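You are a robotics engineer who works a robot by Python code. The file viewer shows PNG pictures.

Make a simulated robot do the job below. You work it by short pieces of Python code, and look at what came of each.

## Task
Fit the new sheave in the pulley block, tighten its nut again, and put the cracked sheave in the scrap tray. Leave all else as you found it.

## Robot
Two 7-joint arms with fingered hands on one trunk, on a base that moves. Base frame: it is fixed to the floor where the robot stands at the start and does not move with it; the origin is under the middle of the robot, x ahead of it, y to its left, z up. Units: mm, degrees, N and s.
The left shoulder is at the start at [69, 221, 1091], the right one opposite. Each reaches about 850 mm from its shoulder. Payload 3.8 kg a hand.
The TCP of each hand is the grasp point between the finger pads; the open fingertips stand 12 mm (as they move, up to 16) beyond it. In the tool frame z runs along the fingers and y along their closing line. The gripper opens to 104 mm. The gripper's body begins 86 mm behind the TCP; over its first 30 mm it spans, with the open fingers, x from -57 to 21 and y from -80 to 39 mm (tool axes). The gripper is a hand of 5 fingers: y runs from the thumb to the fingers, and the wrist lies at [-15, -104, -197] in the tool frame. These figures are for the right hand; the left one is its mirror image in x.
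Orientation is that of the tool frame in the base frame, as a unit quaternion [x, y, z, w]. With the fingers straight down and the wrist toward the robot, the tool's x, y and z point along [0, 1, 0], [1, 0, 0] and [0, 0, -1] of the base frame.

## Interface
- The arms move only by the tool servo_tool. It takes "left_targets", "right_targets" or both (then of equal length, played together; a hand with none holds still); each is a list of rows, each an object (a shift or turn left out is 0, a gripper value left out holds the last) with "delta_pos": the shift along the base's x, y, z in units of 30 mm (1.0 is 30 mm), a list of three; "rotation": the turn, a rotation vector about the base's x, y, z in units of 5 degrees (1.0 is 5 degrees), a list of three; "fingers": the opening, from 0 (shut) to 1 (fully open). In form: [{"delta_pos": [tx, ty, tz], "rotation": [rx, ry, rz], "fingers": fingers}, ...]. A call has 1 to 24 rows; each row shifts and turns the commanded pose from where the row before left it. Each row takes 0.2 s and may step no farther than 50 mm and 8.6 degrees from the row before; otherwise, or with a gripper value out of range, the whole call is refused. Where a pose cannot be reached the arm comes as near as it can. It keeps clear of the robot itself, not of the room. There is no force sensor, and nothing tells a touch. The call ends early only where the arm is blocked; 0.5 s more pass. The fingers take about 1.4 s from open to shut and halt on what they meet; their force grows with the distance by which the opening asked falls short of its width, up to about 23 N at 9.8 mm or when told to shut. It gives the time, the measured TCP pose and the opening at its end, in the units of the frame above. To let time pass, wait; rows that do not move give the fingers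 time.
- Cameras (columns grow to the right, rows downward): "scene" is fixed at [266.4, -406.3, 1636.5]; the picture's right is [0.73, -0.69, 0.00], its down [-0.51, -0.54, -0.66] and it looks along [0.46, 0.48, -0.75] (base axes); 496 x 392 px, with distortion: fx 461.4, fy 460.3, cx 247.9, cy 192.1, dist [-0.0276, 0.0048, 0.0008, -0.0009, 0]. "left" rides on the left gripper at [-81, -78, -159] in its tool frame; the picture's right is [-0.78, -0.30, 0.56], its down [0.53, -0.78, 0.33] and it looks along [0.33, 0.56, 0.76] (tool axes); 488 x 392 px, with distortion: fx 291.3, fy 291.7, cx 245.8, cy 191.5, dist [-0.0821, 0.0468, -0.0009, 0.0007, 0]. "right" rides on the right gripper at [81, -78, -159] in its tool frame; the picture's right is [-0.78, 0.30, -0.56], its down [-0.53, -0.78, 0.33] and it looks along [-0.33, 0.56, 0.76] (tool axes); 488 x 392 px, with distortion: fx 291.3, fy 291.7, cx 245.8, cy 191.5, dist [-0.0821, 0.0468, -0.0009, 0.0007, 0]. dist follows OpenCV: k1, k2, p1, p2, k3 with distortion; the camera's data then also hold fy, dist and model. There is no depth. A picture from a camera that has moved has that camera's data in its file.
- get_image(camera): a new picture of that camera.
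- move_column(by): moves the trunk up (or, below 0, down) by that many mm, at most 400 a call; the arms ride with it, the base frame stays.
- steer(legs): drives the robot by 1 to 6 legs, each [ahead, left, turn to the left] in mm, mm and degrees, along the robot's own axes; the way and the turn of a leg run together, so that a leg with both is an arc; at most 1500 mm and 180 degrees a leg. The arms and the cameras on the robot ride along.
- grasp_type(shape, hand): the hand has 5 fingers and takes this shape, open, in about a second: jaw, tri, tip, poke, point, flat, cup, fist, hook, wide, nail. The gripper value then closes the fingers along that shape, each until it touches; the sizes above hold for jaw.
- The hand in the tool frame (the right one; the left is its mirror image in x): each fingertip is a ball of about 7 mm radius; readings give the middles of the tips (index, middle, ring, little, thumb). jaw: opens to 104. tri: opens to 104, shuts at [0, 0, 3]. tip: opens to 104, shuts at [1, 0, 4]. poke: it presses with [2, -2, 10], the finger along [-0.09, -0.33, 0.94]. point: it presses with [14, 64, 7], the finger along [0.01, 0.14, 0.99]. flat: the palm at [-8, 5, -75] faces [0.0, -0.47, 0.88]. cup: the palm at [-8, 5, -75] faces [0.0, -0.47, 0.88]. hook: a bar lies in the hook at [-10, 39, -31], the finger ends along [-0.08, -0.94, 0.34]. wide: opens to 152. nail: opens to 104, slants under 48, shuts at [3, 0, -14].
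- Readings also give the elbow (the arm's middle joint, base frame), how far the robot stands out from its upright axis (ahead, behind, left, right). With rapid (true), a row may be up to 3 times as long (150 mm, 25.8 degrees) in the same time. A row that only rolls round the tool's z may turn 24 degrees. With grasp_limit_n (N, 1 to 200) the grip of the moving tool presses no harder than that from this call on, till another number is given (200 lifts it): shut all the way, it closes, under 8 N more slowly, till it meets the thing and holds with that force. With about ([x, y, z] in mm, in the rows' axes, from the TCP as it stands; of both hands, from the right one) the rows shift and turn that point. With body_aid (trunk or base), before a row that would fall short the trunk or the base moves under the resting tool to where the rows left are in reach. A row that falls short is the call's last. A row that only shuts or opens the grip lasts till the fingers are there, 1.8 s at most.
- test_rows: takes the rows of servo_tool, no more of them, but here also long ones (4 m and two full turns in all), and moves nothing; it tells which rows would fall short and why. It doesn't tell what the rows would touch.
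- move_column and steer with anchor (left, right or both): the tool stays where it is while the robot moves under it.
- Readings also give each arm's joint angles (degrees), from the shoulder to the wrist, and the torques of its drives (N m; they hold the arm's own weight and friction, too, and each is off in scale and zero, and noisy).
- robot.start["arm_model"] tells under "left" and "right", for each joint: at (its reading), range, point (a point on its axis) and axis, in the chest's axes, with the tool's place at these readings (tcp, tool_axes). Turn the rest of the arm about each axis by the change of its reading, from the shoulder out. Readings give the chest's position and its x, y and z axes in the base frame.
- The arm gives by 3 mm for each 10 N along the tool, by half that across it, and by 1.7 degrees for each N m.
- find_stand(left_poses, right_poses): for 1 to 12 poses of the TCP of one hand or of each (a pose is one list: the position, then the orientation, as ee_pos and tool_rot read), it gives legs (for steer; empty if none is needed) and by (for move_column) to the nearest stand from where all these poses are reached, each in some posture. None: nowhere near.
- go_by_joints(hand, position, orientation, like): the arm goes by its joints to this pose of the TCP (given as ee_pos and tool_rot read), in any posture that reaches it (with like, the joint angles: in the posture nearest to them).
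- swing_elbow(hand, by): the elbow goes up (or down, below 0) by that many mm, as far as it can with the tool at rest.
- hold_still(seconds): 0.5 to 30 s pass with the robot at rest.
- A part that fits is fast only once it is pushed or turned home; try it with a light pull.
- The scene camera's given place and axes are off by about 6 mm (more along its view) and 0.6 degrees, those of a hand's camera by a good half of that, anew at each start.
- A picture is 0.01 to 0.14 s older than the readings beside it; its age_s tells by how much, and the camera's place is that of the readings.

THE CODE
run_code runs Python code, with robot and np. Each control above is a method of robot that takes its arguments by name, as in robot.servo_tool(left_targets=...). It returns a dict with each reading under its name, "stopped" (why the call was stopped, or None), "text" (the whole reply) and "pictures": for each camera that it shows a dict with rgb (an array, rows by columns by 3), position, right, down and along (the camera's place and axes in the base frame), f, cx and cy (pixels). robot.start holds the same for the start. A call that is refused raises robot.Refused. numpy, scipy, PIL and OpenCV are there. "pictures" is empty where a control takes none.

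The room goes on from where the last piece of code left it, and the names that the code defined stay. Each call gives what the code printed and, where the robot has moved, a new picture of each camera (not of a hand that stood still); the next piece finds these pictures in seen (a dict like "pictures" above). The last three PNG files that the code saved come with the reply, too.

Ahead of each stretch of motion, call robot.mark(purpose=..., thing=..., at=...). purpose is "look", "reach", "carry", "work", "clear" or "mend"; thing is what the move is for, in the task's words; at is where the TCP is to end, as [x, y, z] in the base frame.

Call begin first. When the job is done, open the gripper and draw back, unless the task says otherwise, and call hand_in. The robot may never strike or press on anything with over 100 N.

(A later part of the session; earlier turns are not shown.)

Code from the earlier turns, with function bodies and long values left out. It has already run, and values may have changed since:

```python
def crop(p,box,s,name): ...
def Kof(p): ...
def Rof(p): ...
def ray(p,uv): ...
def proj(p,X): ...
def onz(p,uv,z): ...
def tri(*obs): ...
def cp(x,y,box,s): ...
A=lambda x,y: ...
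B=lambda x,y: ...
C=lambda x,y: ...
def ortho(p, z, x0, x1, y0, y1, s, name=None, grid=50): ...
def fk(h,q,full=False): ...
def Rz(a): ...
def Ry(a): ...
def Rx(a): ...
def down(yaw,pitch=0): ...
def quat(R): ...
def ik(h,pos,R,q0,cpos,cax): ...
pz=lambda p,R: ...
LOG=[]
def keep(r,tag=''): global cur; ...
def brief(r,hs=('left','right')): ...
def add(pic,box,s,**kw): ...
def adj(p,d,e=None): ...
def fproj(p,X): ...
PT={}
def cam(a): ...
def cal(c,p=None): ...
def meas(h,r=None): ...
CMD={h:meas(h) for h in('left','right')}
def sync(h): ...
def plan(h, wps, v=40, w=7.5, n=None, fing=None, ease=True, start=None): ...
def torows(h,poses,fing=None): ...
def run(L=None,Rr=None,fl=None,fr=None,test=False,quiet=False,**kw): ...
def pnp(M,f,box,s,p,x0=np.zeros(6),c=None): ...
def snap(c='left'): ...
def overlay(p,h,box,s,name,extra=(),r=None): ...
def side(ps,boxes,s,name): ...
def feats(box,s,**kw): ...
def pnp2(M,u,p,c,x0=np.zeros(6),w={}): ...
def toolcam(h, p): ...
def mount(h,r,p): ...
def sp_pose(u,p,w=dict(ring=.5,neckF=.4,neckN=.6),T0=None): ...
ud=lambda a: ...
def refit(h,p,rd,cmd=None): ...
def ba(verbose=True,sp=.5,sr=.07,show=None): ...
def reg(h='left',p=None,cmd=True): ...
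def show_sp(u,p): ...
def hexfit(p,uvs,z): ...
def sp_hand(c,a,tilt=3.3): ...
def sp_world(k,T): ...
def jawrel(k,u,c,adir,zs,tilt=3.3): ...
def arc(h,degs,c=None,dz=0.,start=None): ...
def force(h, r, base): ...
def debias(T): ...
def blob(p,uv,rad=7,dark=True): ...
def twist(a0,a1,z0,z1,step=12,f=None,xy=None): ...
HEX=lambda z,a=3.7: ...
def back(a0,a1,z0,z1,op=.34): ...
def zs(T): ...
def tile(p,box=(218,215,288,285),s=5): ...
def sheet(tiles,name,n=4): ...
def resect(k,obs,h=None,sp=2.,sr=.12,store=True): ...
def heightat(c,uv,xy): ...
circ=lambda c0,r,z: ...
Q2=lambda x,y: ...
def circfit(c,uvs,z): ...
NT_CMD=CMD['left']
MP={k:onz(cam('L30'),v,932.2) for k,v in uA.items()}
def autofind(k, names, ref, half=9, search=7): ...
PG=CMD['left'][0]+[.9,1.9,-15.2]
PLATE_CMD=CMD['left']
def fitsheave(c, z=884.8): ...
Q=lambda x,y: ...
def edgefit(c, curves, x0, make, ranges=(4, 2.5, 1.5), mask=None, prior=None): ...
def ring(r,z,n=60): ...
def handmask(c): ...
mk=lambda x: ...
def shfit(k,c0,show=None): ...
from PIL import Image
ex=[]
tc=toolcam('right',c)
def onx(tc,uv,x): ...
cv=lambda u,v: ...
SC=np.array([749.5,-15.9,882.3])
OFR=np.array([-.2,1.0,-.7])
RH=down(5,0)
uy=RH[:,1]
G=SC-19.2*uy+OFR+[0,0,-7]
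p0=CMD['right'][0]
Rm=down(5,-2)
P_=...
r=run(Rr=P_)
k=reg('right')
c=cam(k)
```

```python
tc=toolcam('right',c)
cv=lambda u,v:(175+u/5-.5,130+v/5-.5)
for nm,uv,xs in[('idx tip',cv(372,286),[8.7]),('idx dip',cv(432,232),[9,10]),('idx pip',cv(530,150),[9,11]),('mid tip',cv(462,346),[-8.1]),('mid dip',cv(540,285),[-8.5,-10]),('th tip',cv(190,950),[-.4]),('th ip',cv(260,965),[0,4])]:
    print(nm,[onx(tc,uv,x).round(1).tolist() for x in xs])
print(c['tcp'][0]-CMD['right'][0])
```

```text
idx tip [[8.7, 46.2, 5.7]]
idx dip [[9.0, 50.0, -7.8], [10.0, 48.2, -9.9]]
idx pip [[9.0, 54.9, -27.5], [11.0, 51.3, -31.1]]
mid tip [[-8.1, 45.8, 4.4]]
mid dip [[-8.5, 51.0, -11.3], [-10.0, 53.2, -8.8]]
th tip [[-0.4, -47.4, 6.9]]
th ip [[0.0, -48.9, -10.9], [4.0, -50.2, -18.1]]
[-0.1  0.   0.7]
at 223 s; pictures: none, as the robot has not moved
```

```python
G=CMD['right'][0]+RH@np.array([-1.5,0,22.0]);print(G)
robot.mark(purpose='reach',thing='new sheave',at=G.round().tolist())
r=run(Rr=plan('right',[(np.r_[G[:2],G[2]+15],RH),(G,RH)],v=8))
print(r['right_fingertips'],r['right_width'])
e=meas('right')[0]-G
if e[2]<3:
    r=run(Rr=[(G,RH,0.)]*3,grasp_limit_n=20)
    print(r['right_fingertips'],r['right_width'])
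k=reg('right');o2=shfit(k,SC,show='f.png');c=cam(k);crop(c,(175,130,325,350),5,'c.png')
```

```text
[730.3 -18.1 875. ]
t 223.9 stopped None
right [730.4, -17.5, 879.4] ypr [ 4.9 -0.4 -0.3] w 78.9 q [85.1, 72.4, -74.6, 121.0, -121.8, 65.5, -131.6] tq [9.86, 2.53, 7.48, 0.88, -0.04, -0.19, 0.04]
right err [0.1 0.6 4.4] [-0.2 -0.4 -0.1]
[[8.7, 46.7, 3.7], [-8.1, 45.8, 3.2], [-25.3, -6.6, -55.7], [-35.6, -8.7, -62.4], [-0.4, -48.6, 3.0]] 78.9
registered R55
R55 top centre [750.1 -16.7 880.3] tilt [ 0.3 -0.1] 153 0.26 in tool [-0.3 20.  -2.5] axis in tool [-0.007, 0.003, -1.0]
at 224 s; pictures: scene, right, f.png, c.png
```

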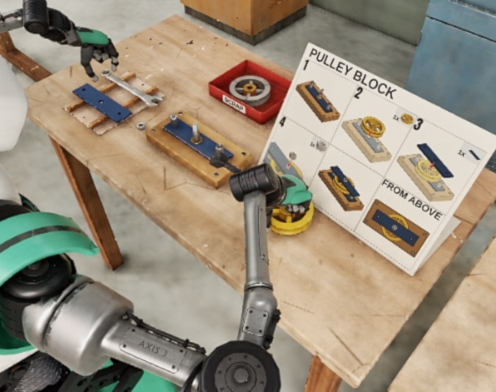

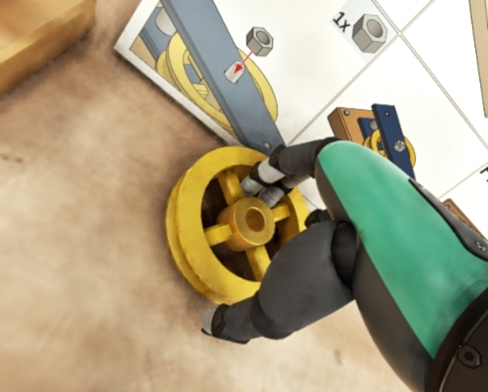

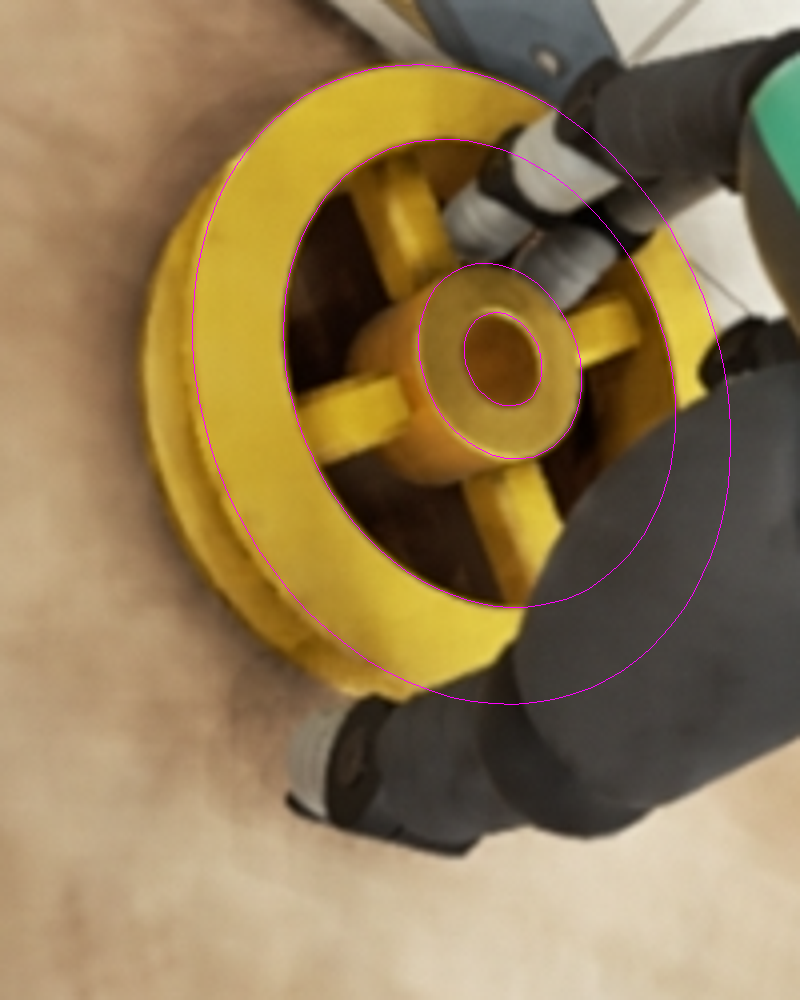

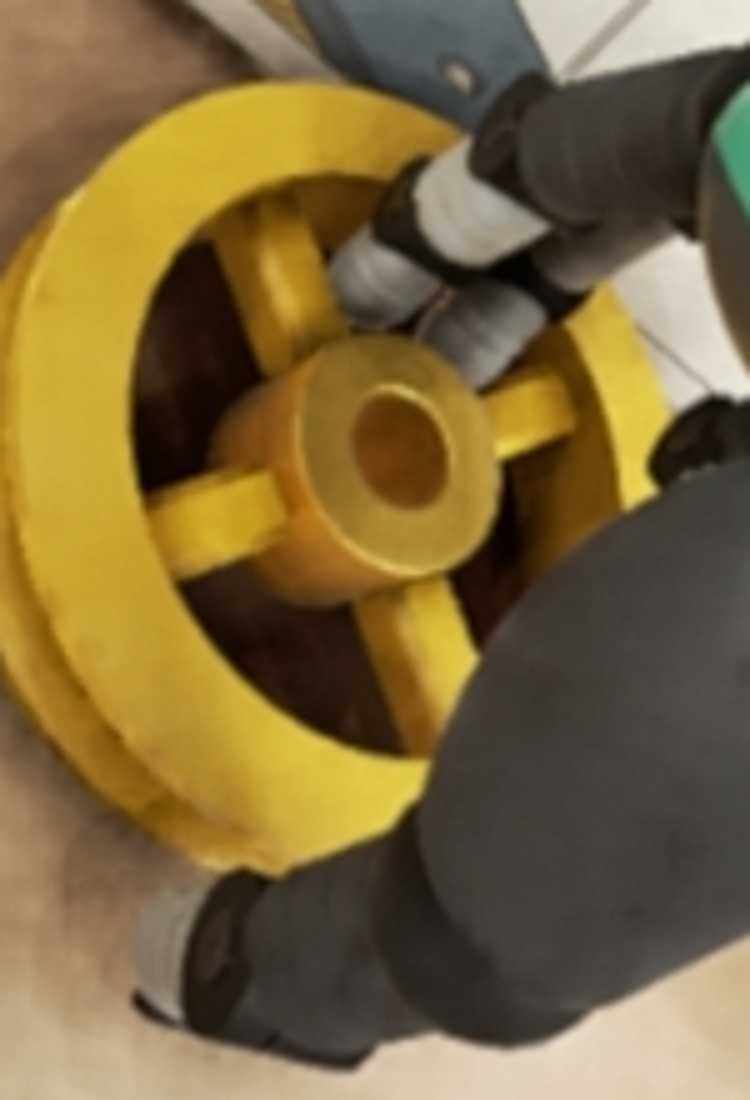

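```python
r=run(Rr=[(G+[0,0,.5],RH,0.)]*3,grasp_limit_n=20)
print(r['right_fingertips'],r['right_width'])
k=reg('right');o2=shfit(k,SC,show='f.png');c=cam(k);crop(c,(175,130,325,350),5,'c.png')
```

```text
t 225.4 stopped None
right [729.7, -17.0, 879.0] ypr [ 4.9 -0.2 -0.2] w 66.6 q [85.1, 72.3, -74.6, 120.8, -121.4, 65.7, -131.9] tq [12.15, 2.27, 8.84, 0.14, -0.29, 0.1, -0.08]
right err [-0.6  1.1  3.5] [-0.2 -0.2 -0.1]
[[7.0, 40.8, 4.0], [-7.5, 40.8, 3.6], [-24.5, -6.5, -61.0], [-36.2, -7.1, -66.7], [-0.4, -39.9, 2.9]] 66.6
registered R56
R56 top centre [748.9 -16.3 881.1] tilt [-0.6 -1.6] 145 0.24 in tool [-0.1 19.2 -3.9] axis in tool [0.01, -0.025, -1.0]
at 225 s; pictures: scene, right, f.png, c.png
```

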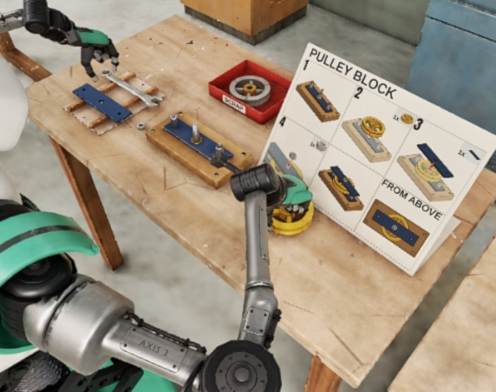

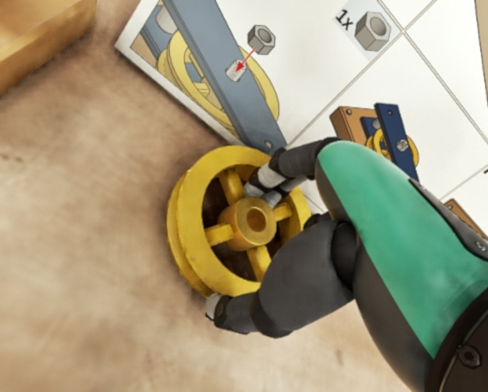

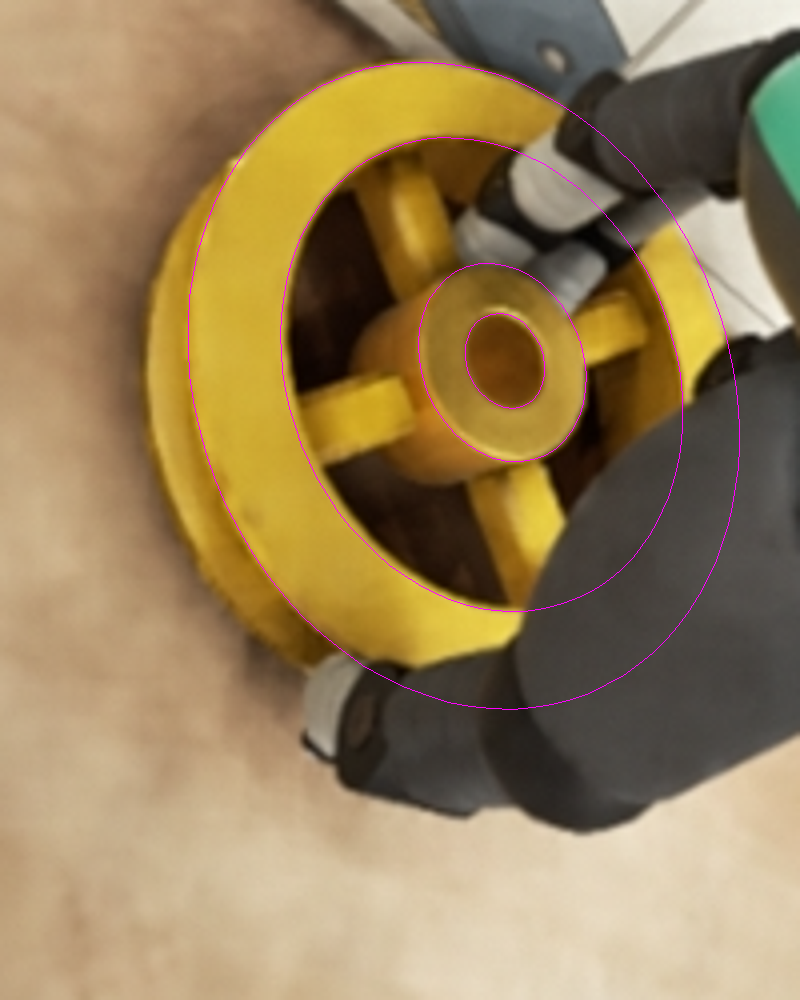

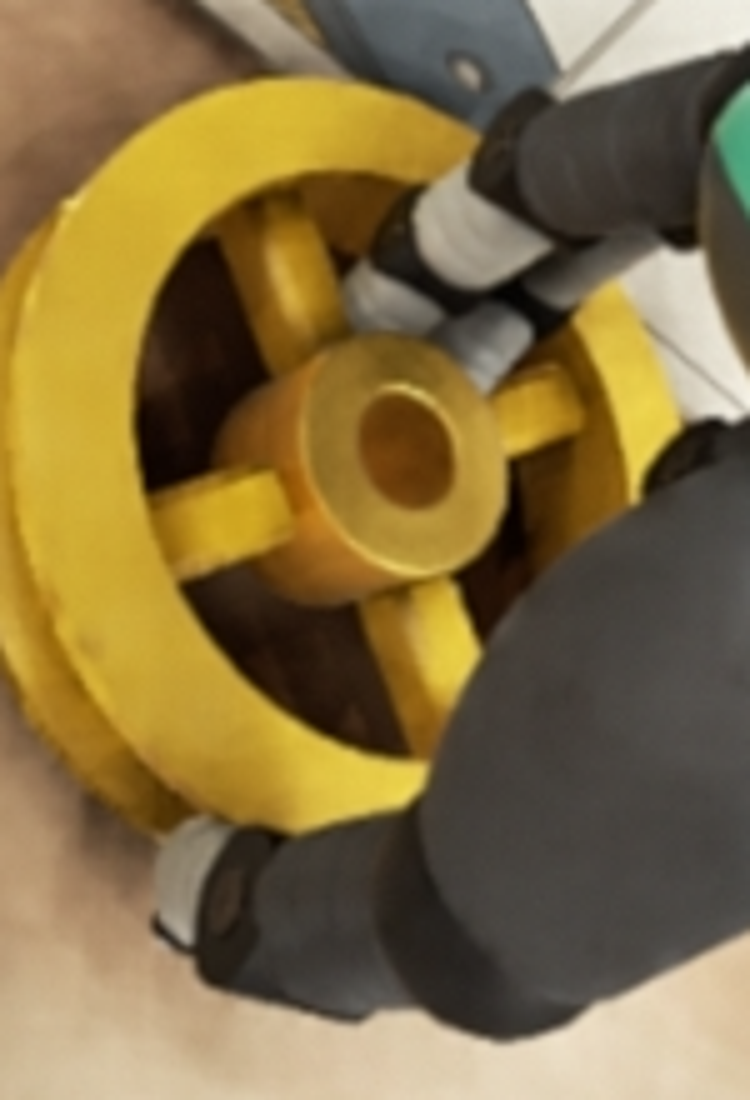

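```python
robot.mark(purpose='carry',thing='new sheave',at=[720,267,920])
r=run(Rr=[(G+[-1,0,6],RH),(G+[-4,2,14],RH),(G+[-10,10,24],RH),(G+[-14,18,29],RH)])
print(r['right_fingertips'],r['right_width'])
k=reg('right');pc=meas('right')[0]+RH@np.array([0,19.2,-3.9]);o2=shfit(k,pc,show='f.png')
```

```text
t 226.7 stopped None
right [717.1, -0.7, 903.7] ypr [ 5.   0.4 -0.2] w 65.8 q [87.4, 71.7, -72.5, 124.3, -119.2, 71.1, -129.8] tq [16.97, 2.6, 13.86, 0.9, -0.8, -1.22, 0.01]
right err [ 0.8 -0.6 -0.3] [-0.3  0.4  0. ]
[[7.0, 40.8, 4.0], [-7.5, 40.8, 3.6], [-25.3, -4.0, -64.9], [-37.2, -5.4, -70.8], [-0.4, -39.9, 2.9]] 65.8
registered R57
R57 top centre [736.2   0.5 906.7] tilt [-0.4 -1.3] 133 0.28 in tool [-0.5 19.7 -2.6] axis in tool [0.006, -0.026, -1.0]
at 227 s; pictures: scene, right, f.png
```

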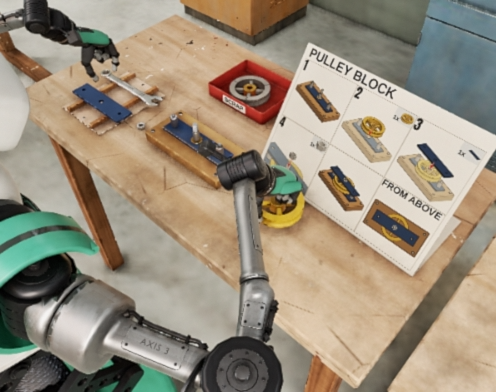

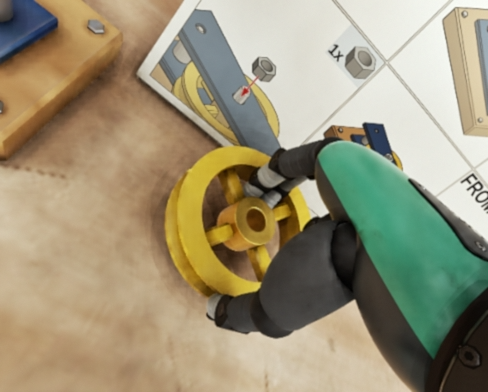

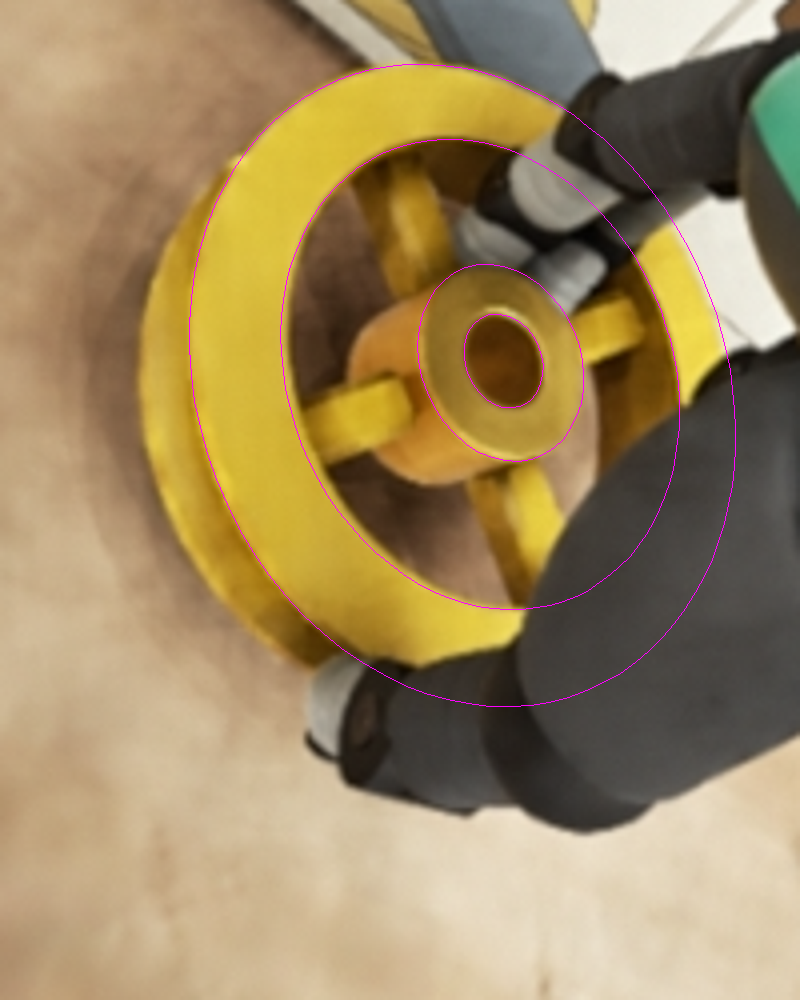

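```python
RA=down(0,1.0);ST=np.array([-.3,19.5,-3.])
hov=np.array([739.5,268.8,979])-RA@ST
print(hov)
P_=plan('right',[([717,50,935],down(4,.3)),([718,115,968],down(2.5,.7)),([719,200,hov[2]+1],RA),(hov,RA)],v=30)
print(len(P_));run(Rr=P_+plan('right',[(hov-[0,0,56],RA)],start=(hov,RA)),test=True)
print(PT)
```

```text
[720.1 269.1 975.7]
11
every row is in reach
right fingertips at the last pose, as now bent (base frame): [[761.0, 276.0, 917.0], [761.0, 262.0, 917.0], [715.0, 244.0, 985.0], [713.0, 232.0, 991.0], [680.0, 269.0, 916.0]]
{'sFR': array([791.3, 162.3, 890.7]), 'sNR': array([701.9, 156.8, 890.7]), 'sNL': array([688.1, 375.7, 890.5]), 'hR': array([744.6, 191. , 932.1]), 'hL': array([734.6, 346.6, 931.8]), 'pFR': array([770.5, 173.4, 931.7]), 'pFL': array([757.9, 367.5, 931.8]), 'card': array([802.1, 129.1, 862.4]), 'labTL': array([907.4, 364.7, 891.1]), 'labTR': array([912.5, 284.5, 891. ]), 'labBR': array([912.1, 284.1, 869.2]), 'labBL': array([905.6, 365.4, 869.3]), 'trFL': array([1059.3,  431.1,  898.1]), 'trNL': array([906.9, 420.8, 898.6]), 'trNR': array([920.9, 227.8, 898. ]), 'Y1': array([841. , 396.7, 859.7]), 'Y3': array([654.8, 208.1, 859.7]), 'Y4': array([605.5, 224. , 859.8]), 'Y5': array([529.1, 431.6, 859.7]), 'ring': array([749.3, 685.9, 884.9]), 'rackFR': array([814.4, 499.6, 863.3]), 'rackNR': array([592.5, 471.4, 878.7]), 'rsN': array([603.9, 571.5, 865.3]), 'jawF': array([777.6, 469.8, 885.7]), 'cardBR': array([ 810.1, -289.8,  863.8]), 'four': array([870.4, 119.7, 982.6]), 'shv': array([ 695.7, -223.2,  883.2]), 'dot': array([ 768.5, -177.6,  859.7]), 'trFR': array([1068.4,  237.6,  900.7]), 'Y2': array([920.2, 211.7, 859.7]), 'rsF': array([798.6, 583. , 865.3]), 'railA': array([811.9, 538.7, 878.1]), 'railB': array([812.7, 528.5, 878.1]),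 'jawN': array([758.4, 463. , 885.4]), 'Gl': array([752.1, 614.5, 887.7]), 'sFL': array([777.6, 381.6, 890.6]), 'stand': array([991.7, 133. , 862.9]), 'nut': array([739.5, 269. , 941.8]), 'Y6': array([998.6, 659.5, 859.7]), 'wd': array([887.9, 613. , 859.7]), 'stud': array([740. , 268.8, 944.6])}
at 227 s; pictures: scene
```

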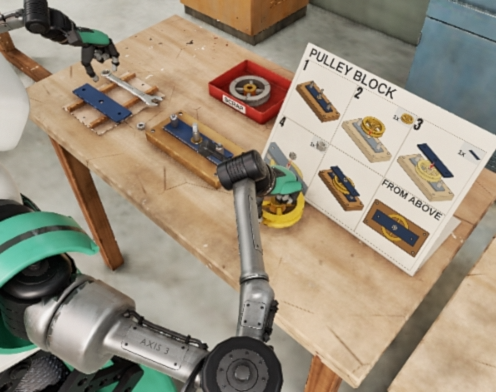

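```python
r=run(Rr=P_)
print(r['right_fingertips'],r['right_width'])
k=reg('right');pc=meas('right')[0]+RA@ST;o2=shfit(k,pc);c=cam(k)
ex=[circ([739.5,268.8,945],6),circ([739.5,268.8,925],8),circ([739.5,268.8,898],8),circ([734.6,346.6,932],3.5),circ([744.6,191,932],3.5)]+[circ(PT[n],5) for n in['sFL','sNL','sFR','sNR']]
overlay(c,None,(60,60,340,370),4,'f.png',extra=ex)
```

```text
t 230.0 stopped None
right [719.4, 270.8, 976.8] ypr [ 0.2 -1.1  0.2] w 65.7 q [101.2, 19.1, -76.8, 104.4, -125.4, 97.1, -101.3] tq [22.5, 0.43, 13.74, 0.45, -1.29, -0.37, 0.03]
right err [-0.7  1.7  1.1] [ 0.2 -0.1  0.2]
[[7.5, 40.9, 3.6], [-7.5, 40.8, 3.6], [-25.3, -4.0, -64.9], [-37.2, -5.4, -70.8], [-0.4, -39.9, 2.9]] 65.7
registered R58
R58 top centre [739.2 268.8 979.2] tilt [ 0.7 -2.4] 133 0.25 in tool [-0.6 19.6 -2.3] axis in tool [-0.009, -0.023, -1.0]
Traceback (most recent call last):
  File "code92", line 4, in <module>
    ex=[circ([739.5,268.8,945],6),circ([739.5,268.8,925],8),circ([739.5,268.8,898],8),circ([734.6,346.6,932],3.5),circ([744.6,191,932],3.5)]+[circ(PT[n],5) for n in['sFL','sNL','sFR','sNR']]
        ~~~~^^^^^^^^^^^^^^^^^^^^^
TypeError: <lambda>() missing 1 required positional argument: 'z'
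at 230 s; pictures: scene, right
```

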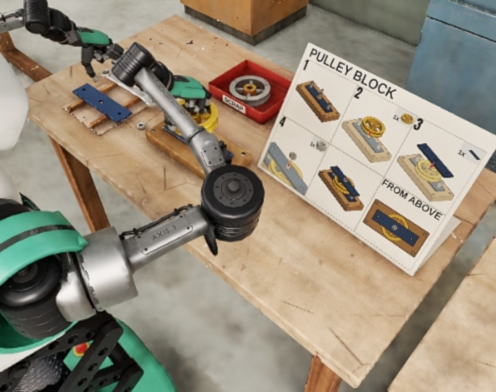

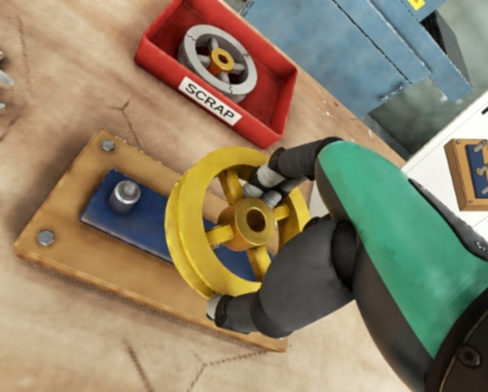

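```python
def cc(X,r):
    a=np.linspace(0,2*np.pi,40);return np.array(X)+np.c_[r*np.cos(a),r*np.sin(a),0*a]
ob=autofind('R58',['sFL','sNL','hL','Y1','Y3','Y4','labTL','labTR','labBR','labBL','trNL','trNR','trFR'],'L29',half=7)
print({n:np.round(v-fproj(c,PT[n])[0],1).tolist() for n,v in ob.items()})
ex=[cc([739.5,268.8,945],6),cc([739.5,268.8,925],8),cc([739.5,268.8,898],8),cc([734.6,346.6,932],3.5),cc([744.6,191,932],3.5)]+[cc(PT[n],5) for n in['sFL','sNL','sFR','sNR']]+[cc(PT[n],1) for n in['Y1','Y3','Y4','labTL','labTR','labBR','labBL']]
overlay(c,None,(20,60,300,390),4,'f.png',extra=ex)
```

```text
sFL 0.39; sNL 0.59; hL 0.57; Y1 0.29; Y3 0.99; labTL 0.6; labTR 0.81; labBR 0.89; labBL 0.67; trNL 0.56; trNR 0.43; trFR 0.97; {'Y3': [0.2, 1.0], 'labTR': [-3.5, -2.5], 'labBR': [2.0, 1.5], 'labBL': [-7.0, -6.8], 'trFR': [-1.5, -1.5]}
at 230 s; pictures: f.png
```

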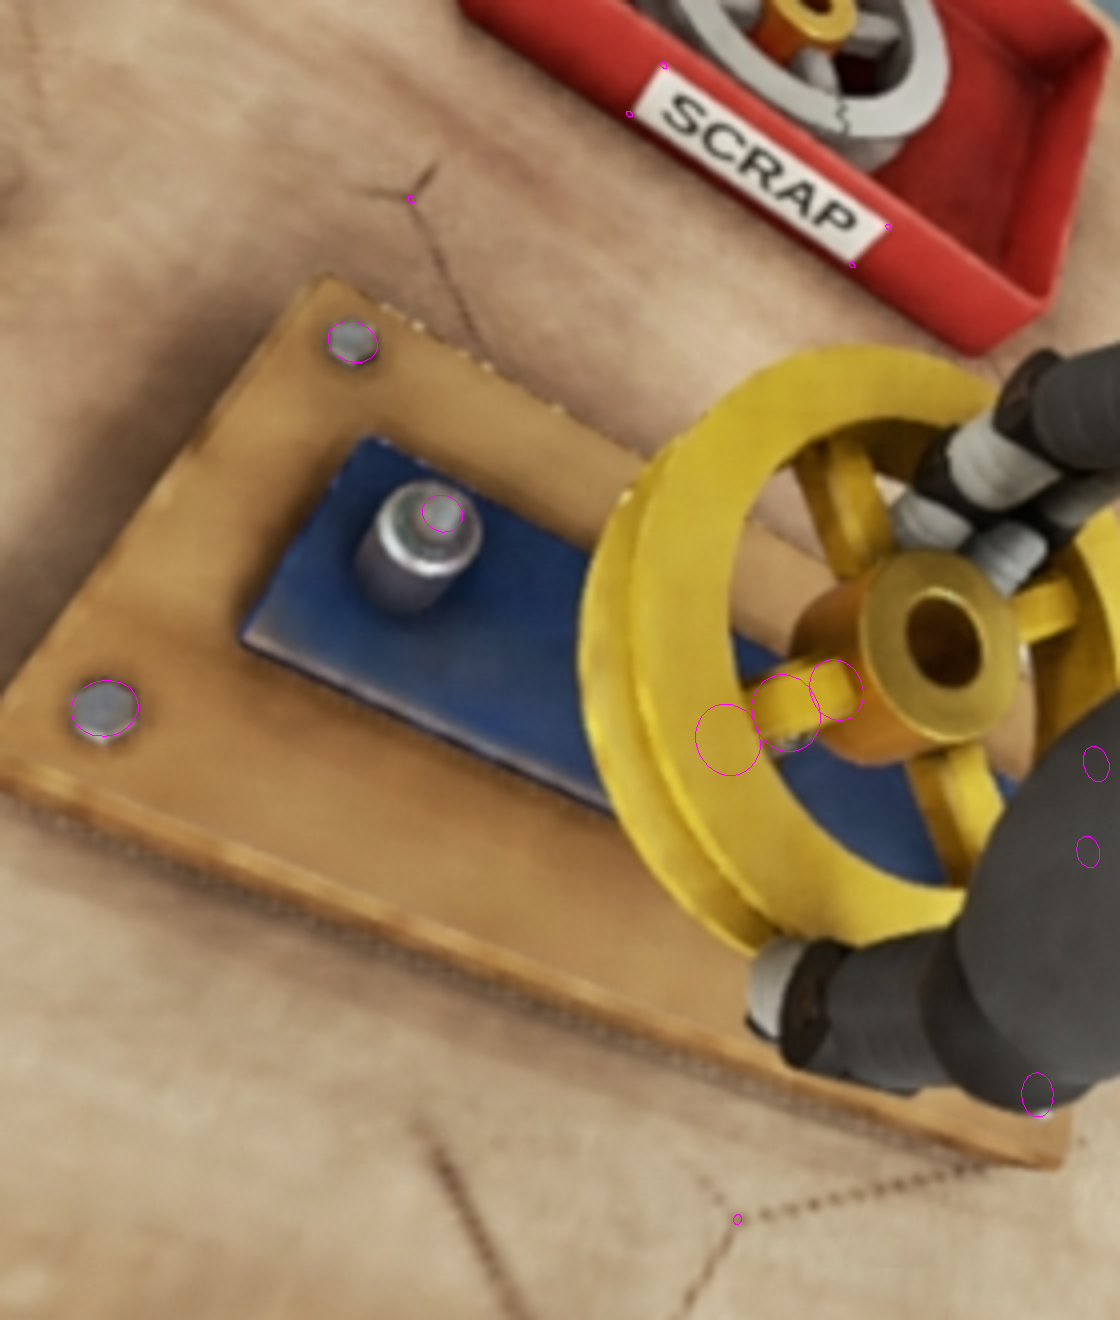

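```python
ST=np.array([-.5,19.6,-2.4]);RA=down(0,-.5)
cen=CMD['right'][0]+CMD['right'][1]@ST;print(cen)
cxy=cen[:2]+[.3,-.2]
PZ=lambda z:(np.r_[cxy,z]-RA@ST,RA)
base0=cur
r=run(Rr=[PZ(z) for z in[975,968,960,953,948,944]])
print(r['right_fingertips'],r['right_width'],force('right',r,base0))
k=reg('right');pc=meas('right')[0]+RA@ST;o2=shfit(k,pc);c=cam(k)
overlay(c,None,(20,60,330,390),3,'f.png',extra=ex)
```

```text
[739.6 268.6 978.4]
t 231.6 stopped None
right [719.9, 270.0, 942.2] ypr [ 0.2  0.6 -0.1] w 66.6 q [98.6, 19.6, -79.2, 104.4, -126.9, 94.9, -100.6] tq [21.36, 0.81, 13.1, 1.29, -1.01, 0.21, -0.01]
right err [-0.4  1.1  0.4] [-0.1  0.1  0.2]
[[7.5, 40.9, 3.6], [-8.1, 40.9, 4.2], [-25.3, -4.0, -64.9], [-37.2, -5.4, -70.8], [-0.4, -39.9, 2.9]] 66.6 [-1.9 -2.2 -0.5]
registered R59
R59 top centre [740.  267.6 944.5] tilt [2.4 0.9] 135 0.29 in tool [-1.1 20.2 -2.4] axis in tool [-0.044, 0.006, -0.999]
at 232 s; pictures: scene, right, f.png
```

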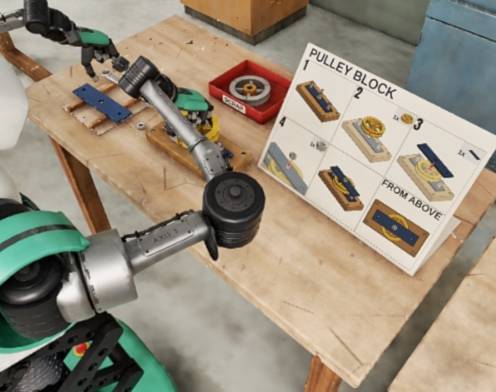

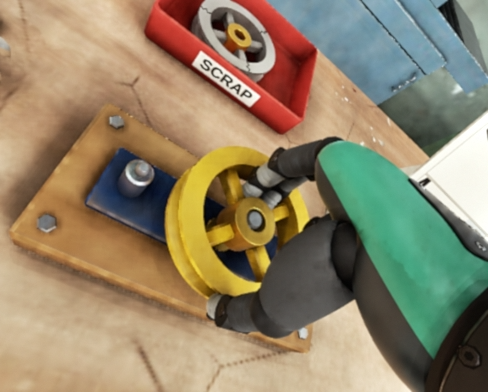

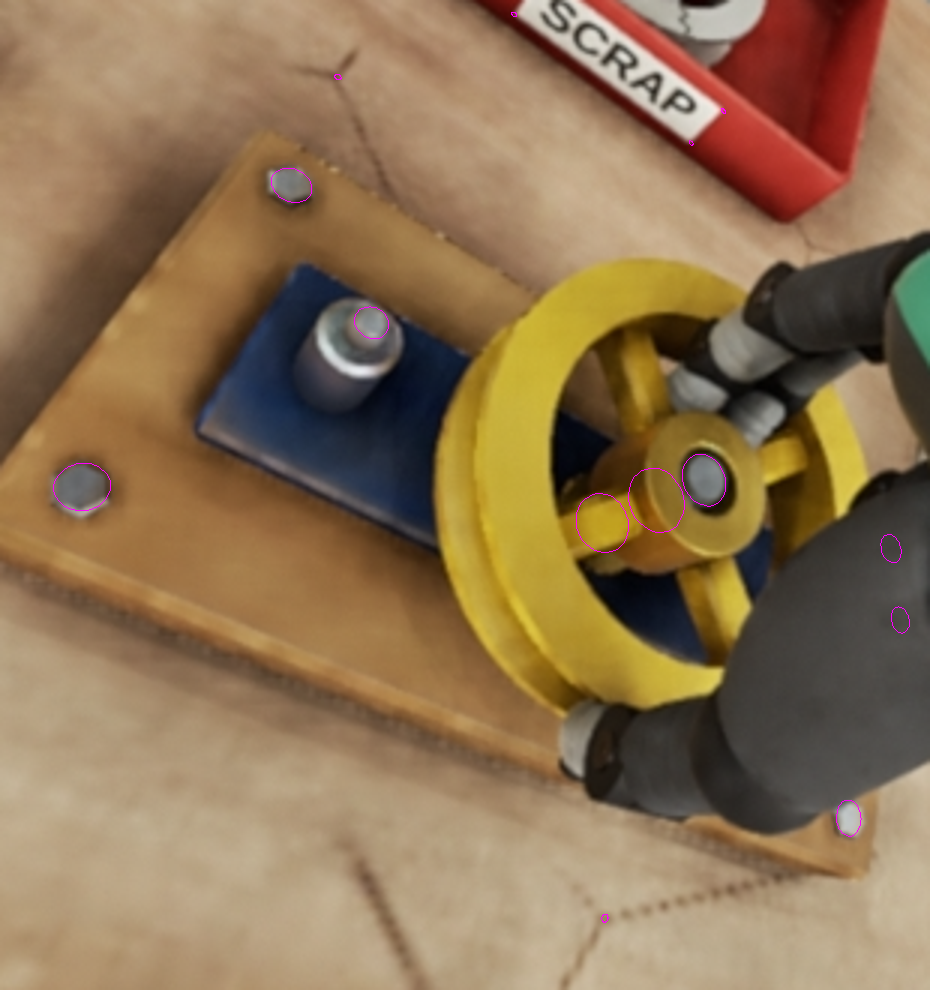

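```python
cxy=cxy+[-.2,.7]
r=run(Rr=[PZ(z) for z in[940,933,927,923.5,922]])
print(r['right_fingertips'],r['right_width'],force('right',r,base0))
k=reg('right');pc=meas('right')[0]+RA@ST;o2=shfit(k,pc);c=cam(k)
overlay(c,None,(20,60,330,390),3,'f.png',extra=ex)
```

```text
t 232.9 stopped None
right [719.1, 269.1, 921.6] ypr [ 0.3  0.5 -0.2] w 66.6 q [97.0, 20.0, -81.1, 105.0, -128.8, 93.2, -99.6] tq [19.85, 1.4, 11.4, 1.68, -0.62, 0.97, -0.04]
right err [-1.  -0.5  1.8] [-0.2 -0.   0.3]
[[7.5, 40.9, 3.6], [-8.4, 41.2, 4.2], [-25.3, -4.0, -64.9], [-37.2, -5.4, -70.8], [-0.4, -39.3, 3.0]] 66.6 [-3.6 -5.1 -2.4]
registered R60
R60 top centre [739.8 268.6 924. ] tilt [1.3 1.3] 120 0.22 in tool [-0.4 20.  -3.3] axis in tool [-0.025, 0.014, -1.0]
at 233 s; pictures: scene, right, f.png
```

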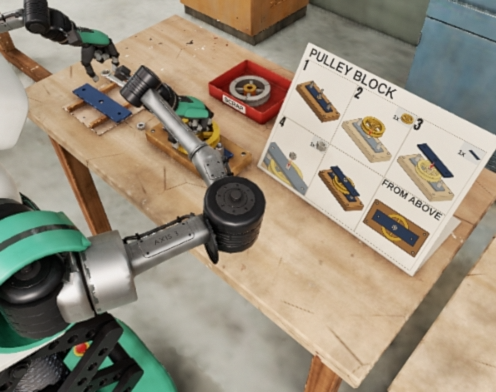

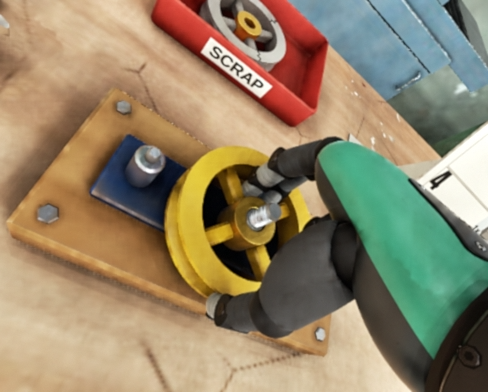

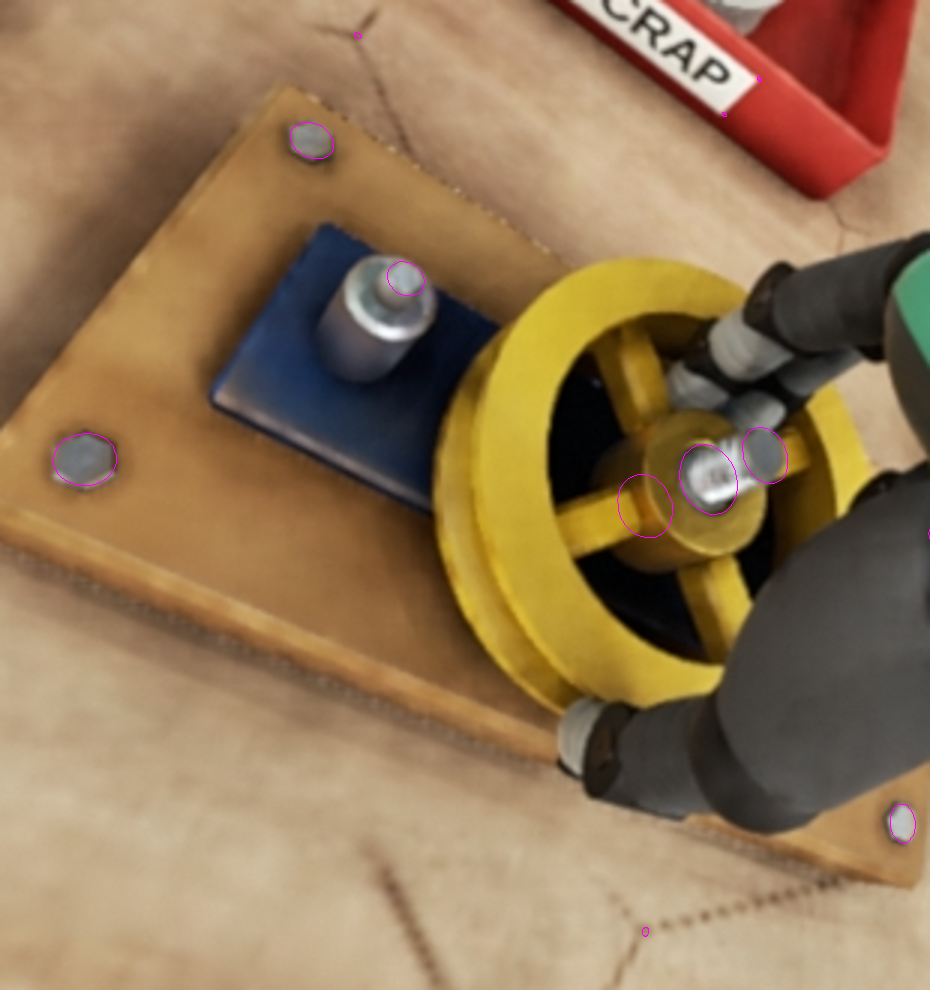

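```python
p0=CMD['right'][0]
robot.mark(purpose='clear',thing='new sheave',at=[660,-40,1010])
P_=[(p0+[0,0,1],RA,.75),(p0+[0,0,7],RA,.75),(p0+[-1,0,20],RA,.75),(p0+[-2,-2,42],RA,.75)]
P_+=plan('right',[([705,215,995],RA),([660,-40,1010],RA)],v=42,start=P_[-1][:2],ease=False)
P_[-1]=(P_[-1][0],RA);print(len(P_))
r=run(Rr=P_)
k=reg('left');c=cam(k)
Image.fromarray(c['rgb']).resize((976,784),Image.LANCZOS).save('l.png')
s=snap('scene');crop(s,(50,60,270,200),4,'s.png')
print(MP,PLATE_CMD,PG,NT_CMD)
```

```text
12
t 236.4 stopped None
right [659.4, -41.9, 1010.8] ypr [ 0.2  0.5 -0.2] w 80.3 q [95.2, 81.9, -60.2, 130.7, -102.8, 84.0, -132.2] tq [10.95, 0.71, 10.08, -1.54, -0.66, -0.58, 0.08]
right err [-0.6 -1.9  0.8] [-0.2 -0.   0.2]
registered L61
{'FR': array([769.7, 172.7, 932.2]), 'NR': array([721.2, 169.1, 932.2]), 'hole': array([744.1, 190.5, 932.2]), 'NL': array([709.7, 363.3, 932.2]), 'cen': array([739.6, 268.5, 932.2])} (array([661.7, 572.4, 882.1]), array([[-0.1,  1. ,  0. ],
       [ 1. ,  0.1,  0. ],
       [ 0. ,  0. , -1. ]])) [740.6 269.8 930.4] (array([690. , 437. , 869.6]), array([[ 0.8,  0.6,  0. ],
       [ 0.6, -0.8,  0. ],
       [ 0. ,  0. , -1. ]]))
at 236 s; pictures: scene, right, l.png, s.png
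```

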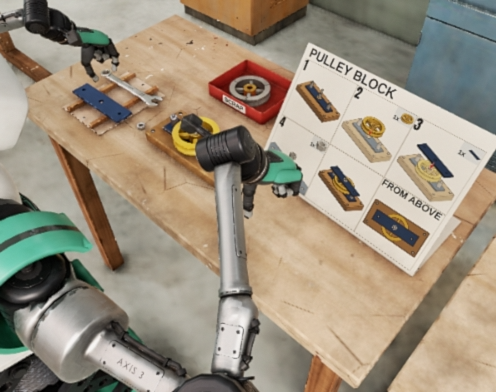

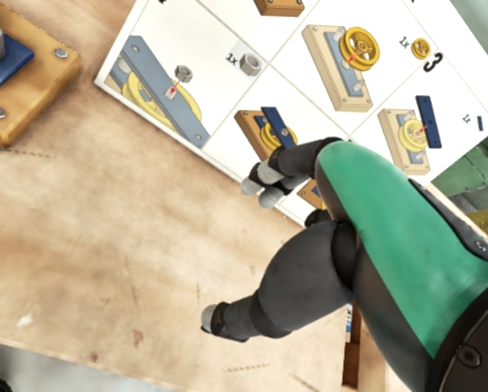

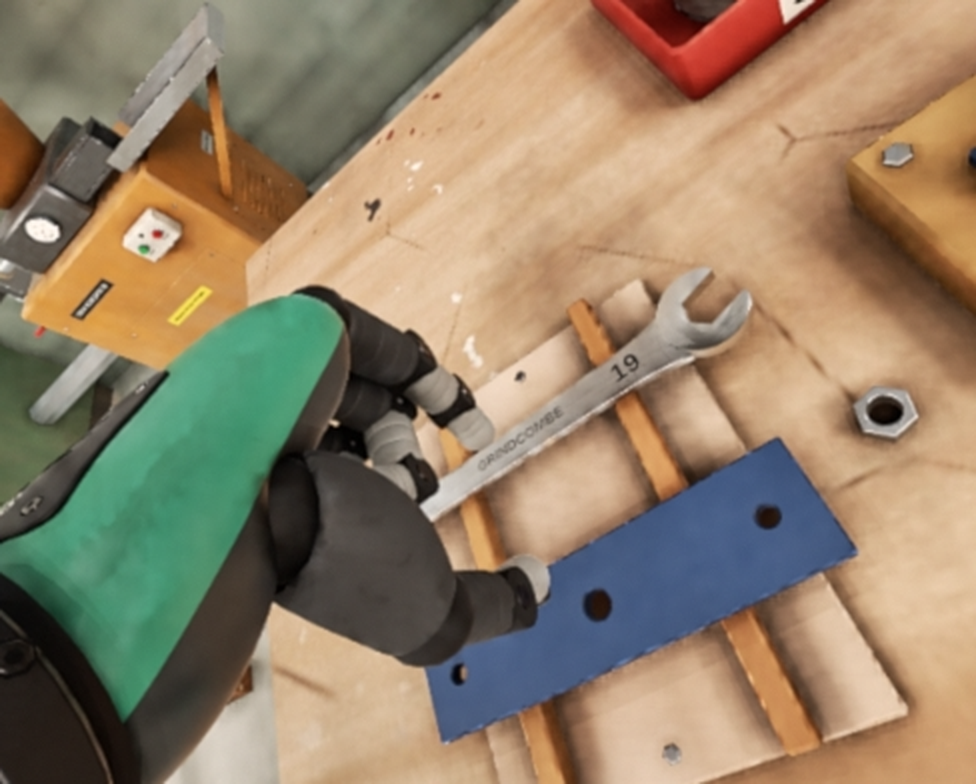

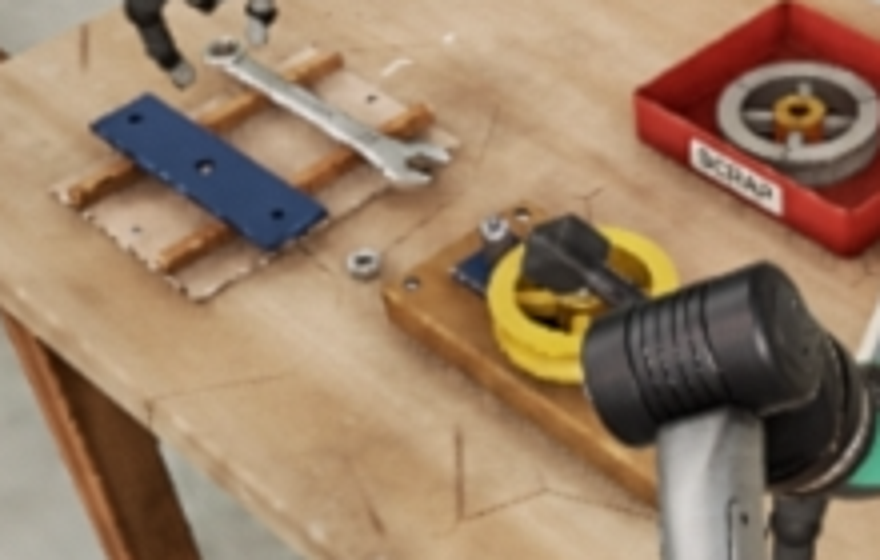

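```python
ob=autofind('L61',['sFL','Y1','trNL','rackFR','rackNR','rsN','rsF','railA','railB','wd','Y6','labTL','labBL'],'L29',half=7)
print({n:np.round(v-fproj(c,PT[n])[0],1).tolist() for n,v in ob.items()})
for nm,(u,v) in dict(FR=(779,438),NR=(857,552),NL=(444,743),h1=(768,517),hc=(597.5,604.5),h2=(459,674)).items():
    print(nm,onz(c,(u/2-.25,v/2-.25),885))
print('nut',onz(c,(885.5/2-.25,411/2-.25),869.8))
ex=[cc(PT[n],2) for n in['sFL','Y1','trNL','rackFR','rackNR','rsN','rsF','railA','railB','wd']]
overlay(c,None,(200,40,488,392),3,'f.png',extra=ex)
ortho(c,885,600,820,410,700,4,'o.png',grid=50)
```

```text
sFL 0.32; Y1 0.44; trNL 0.65; rackFR 0.55; rsN 0.57; rsF 0.36; railA 0.67; railB 0.39; wd 0.33; Y6 0.63; labBL 0.73; {'trNL': [6.8, -0.8], 'railA': [-4.2, 4.8], 'Y6': [-4.5, 7.0], 'labBL': [-7.0, 4.5]}
FR [694.8 476.7 885. ]
NR [646.3 473.  885. ]
NL [630.4 666.2 885. ]
h1 [668.9 494.2 885. ]
hc [662.9 572.2 885. ]
h2 [656.4 650.2 885. ]
nut [691.3 438.1 869.8]
at 236 s; pictures: f.png, o.png
```

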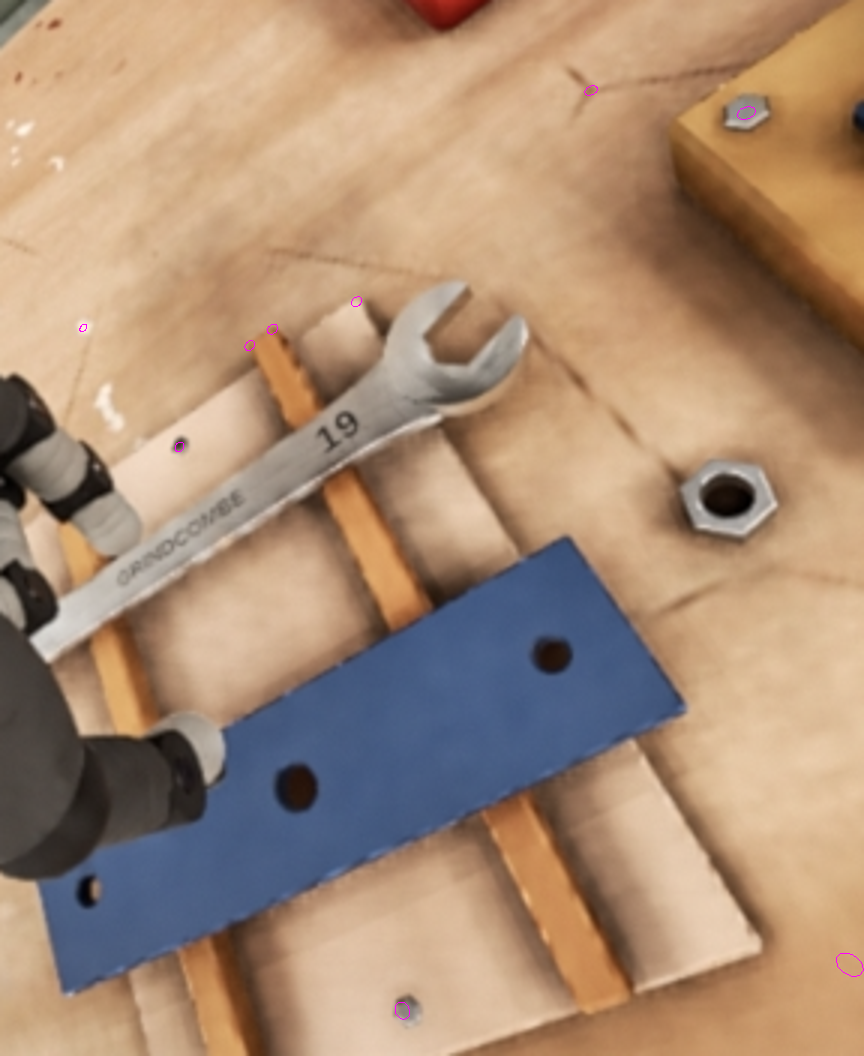

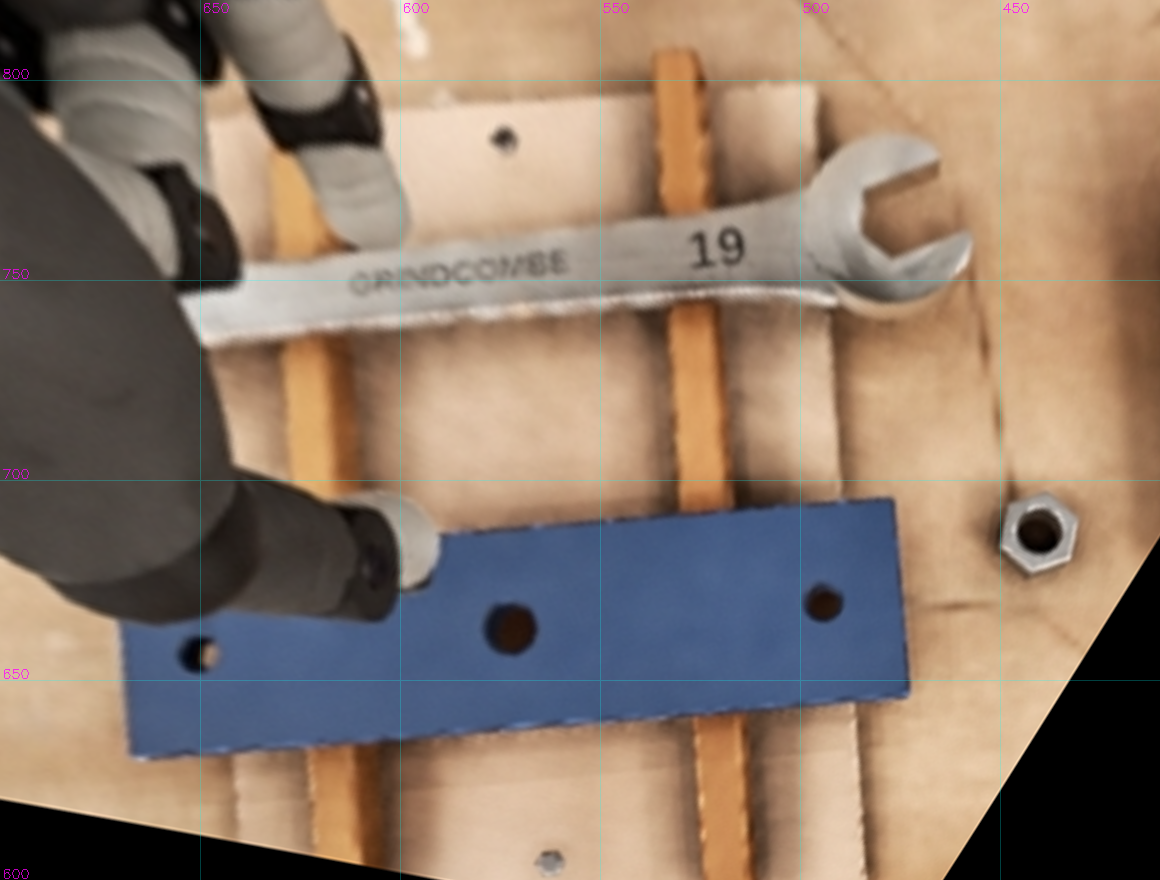

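```python
RG2=down(4.6,1.5)
PGc=np.array([662.0,571.4,882.1])
robot.mark(purpose='reach',thing='top plate',at=PGc.round().tolist())
keep(robot.grasp_type(shape='tri',hand='left'))
r=run(plan('left',[(PGc+[4,-2,45],RG2),(PGc+[0,0,20],RG2)],v=22),fl=.64,grasp_limit_n=20)
print(r['left_fingertips'],r['left_width'])
k=reg('left');c=cam(k)
def rectm(cx,cy,yaw,z):
    Rr=Rz(yaw);o=np.array([cx,cy,z])
    return [np.array([o+Rr@[a*24.25,b*97,0] for a,b in[(1,1),(1,-1),(-1,-1),(-1,1)]]),cc(o,6.5),cc(o+Rr@[0,78,0],4.7),cc(o+Rr@[0,-78,0],4.7)]
overlay(c,'left',(160,100,488,392),3,'f.png',extra=rectm(662.8,572.2,4.6,885)+[cc(PT[n],2) for n in['rackFR','rsN','rsF','railA','railB']])
print(c['tcp'][0]-CMD['left'][0])
```

```text
t 238.8 stopped None
left [661.7, 572.4, 904.8] ypr [ 4.6 -1.6  0.3] w 67.1 q [114.7, 97.1, -101.1, 132.0, 63.4, -63.6, 45.2] tq [3.32, -2.45, 10.26, 0.64, -0.46, 0.4, 0.11]
left err [-0.3  1.   2.7] [ 0.3 -0.1  0. ]
[[-8.4, 40.8, 4.0], [9.2, 39.6, 3.9], [25.5, -6.9, -54.8], [36.0, -8.5, -61.9], [0.4, -41.4, 2.3]] 67.1
registered L62
[0.2 0.8 3. ]
at 239 s; pictures: scene, left, f.png
```

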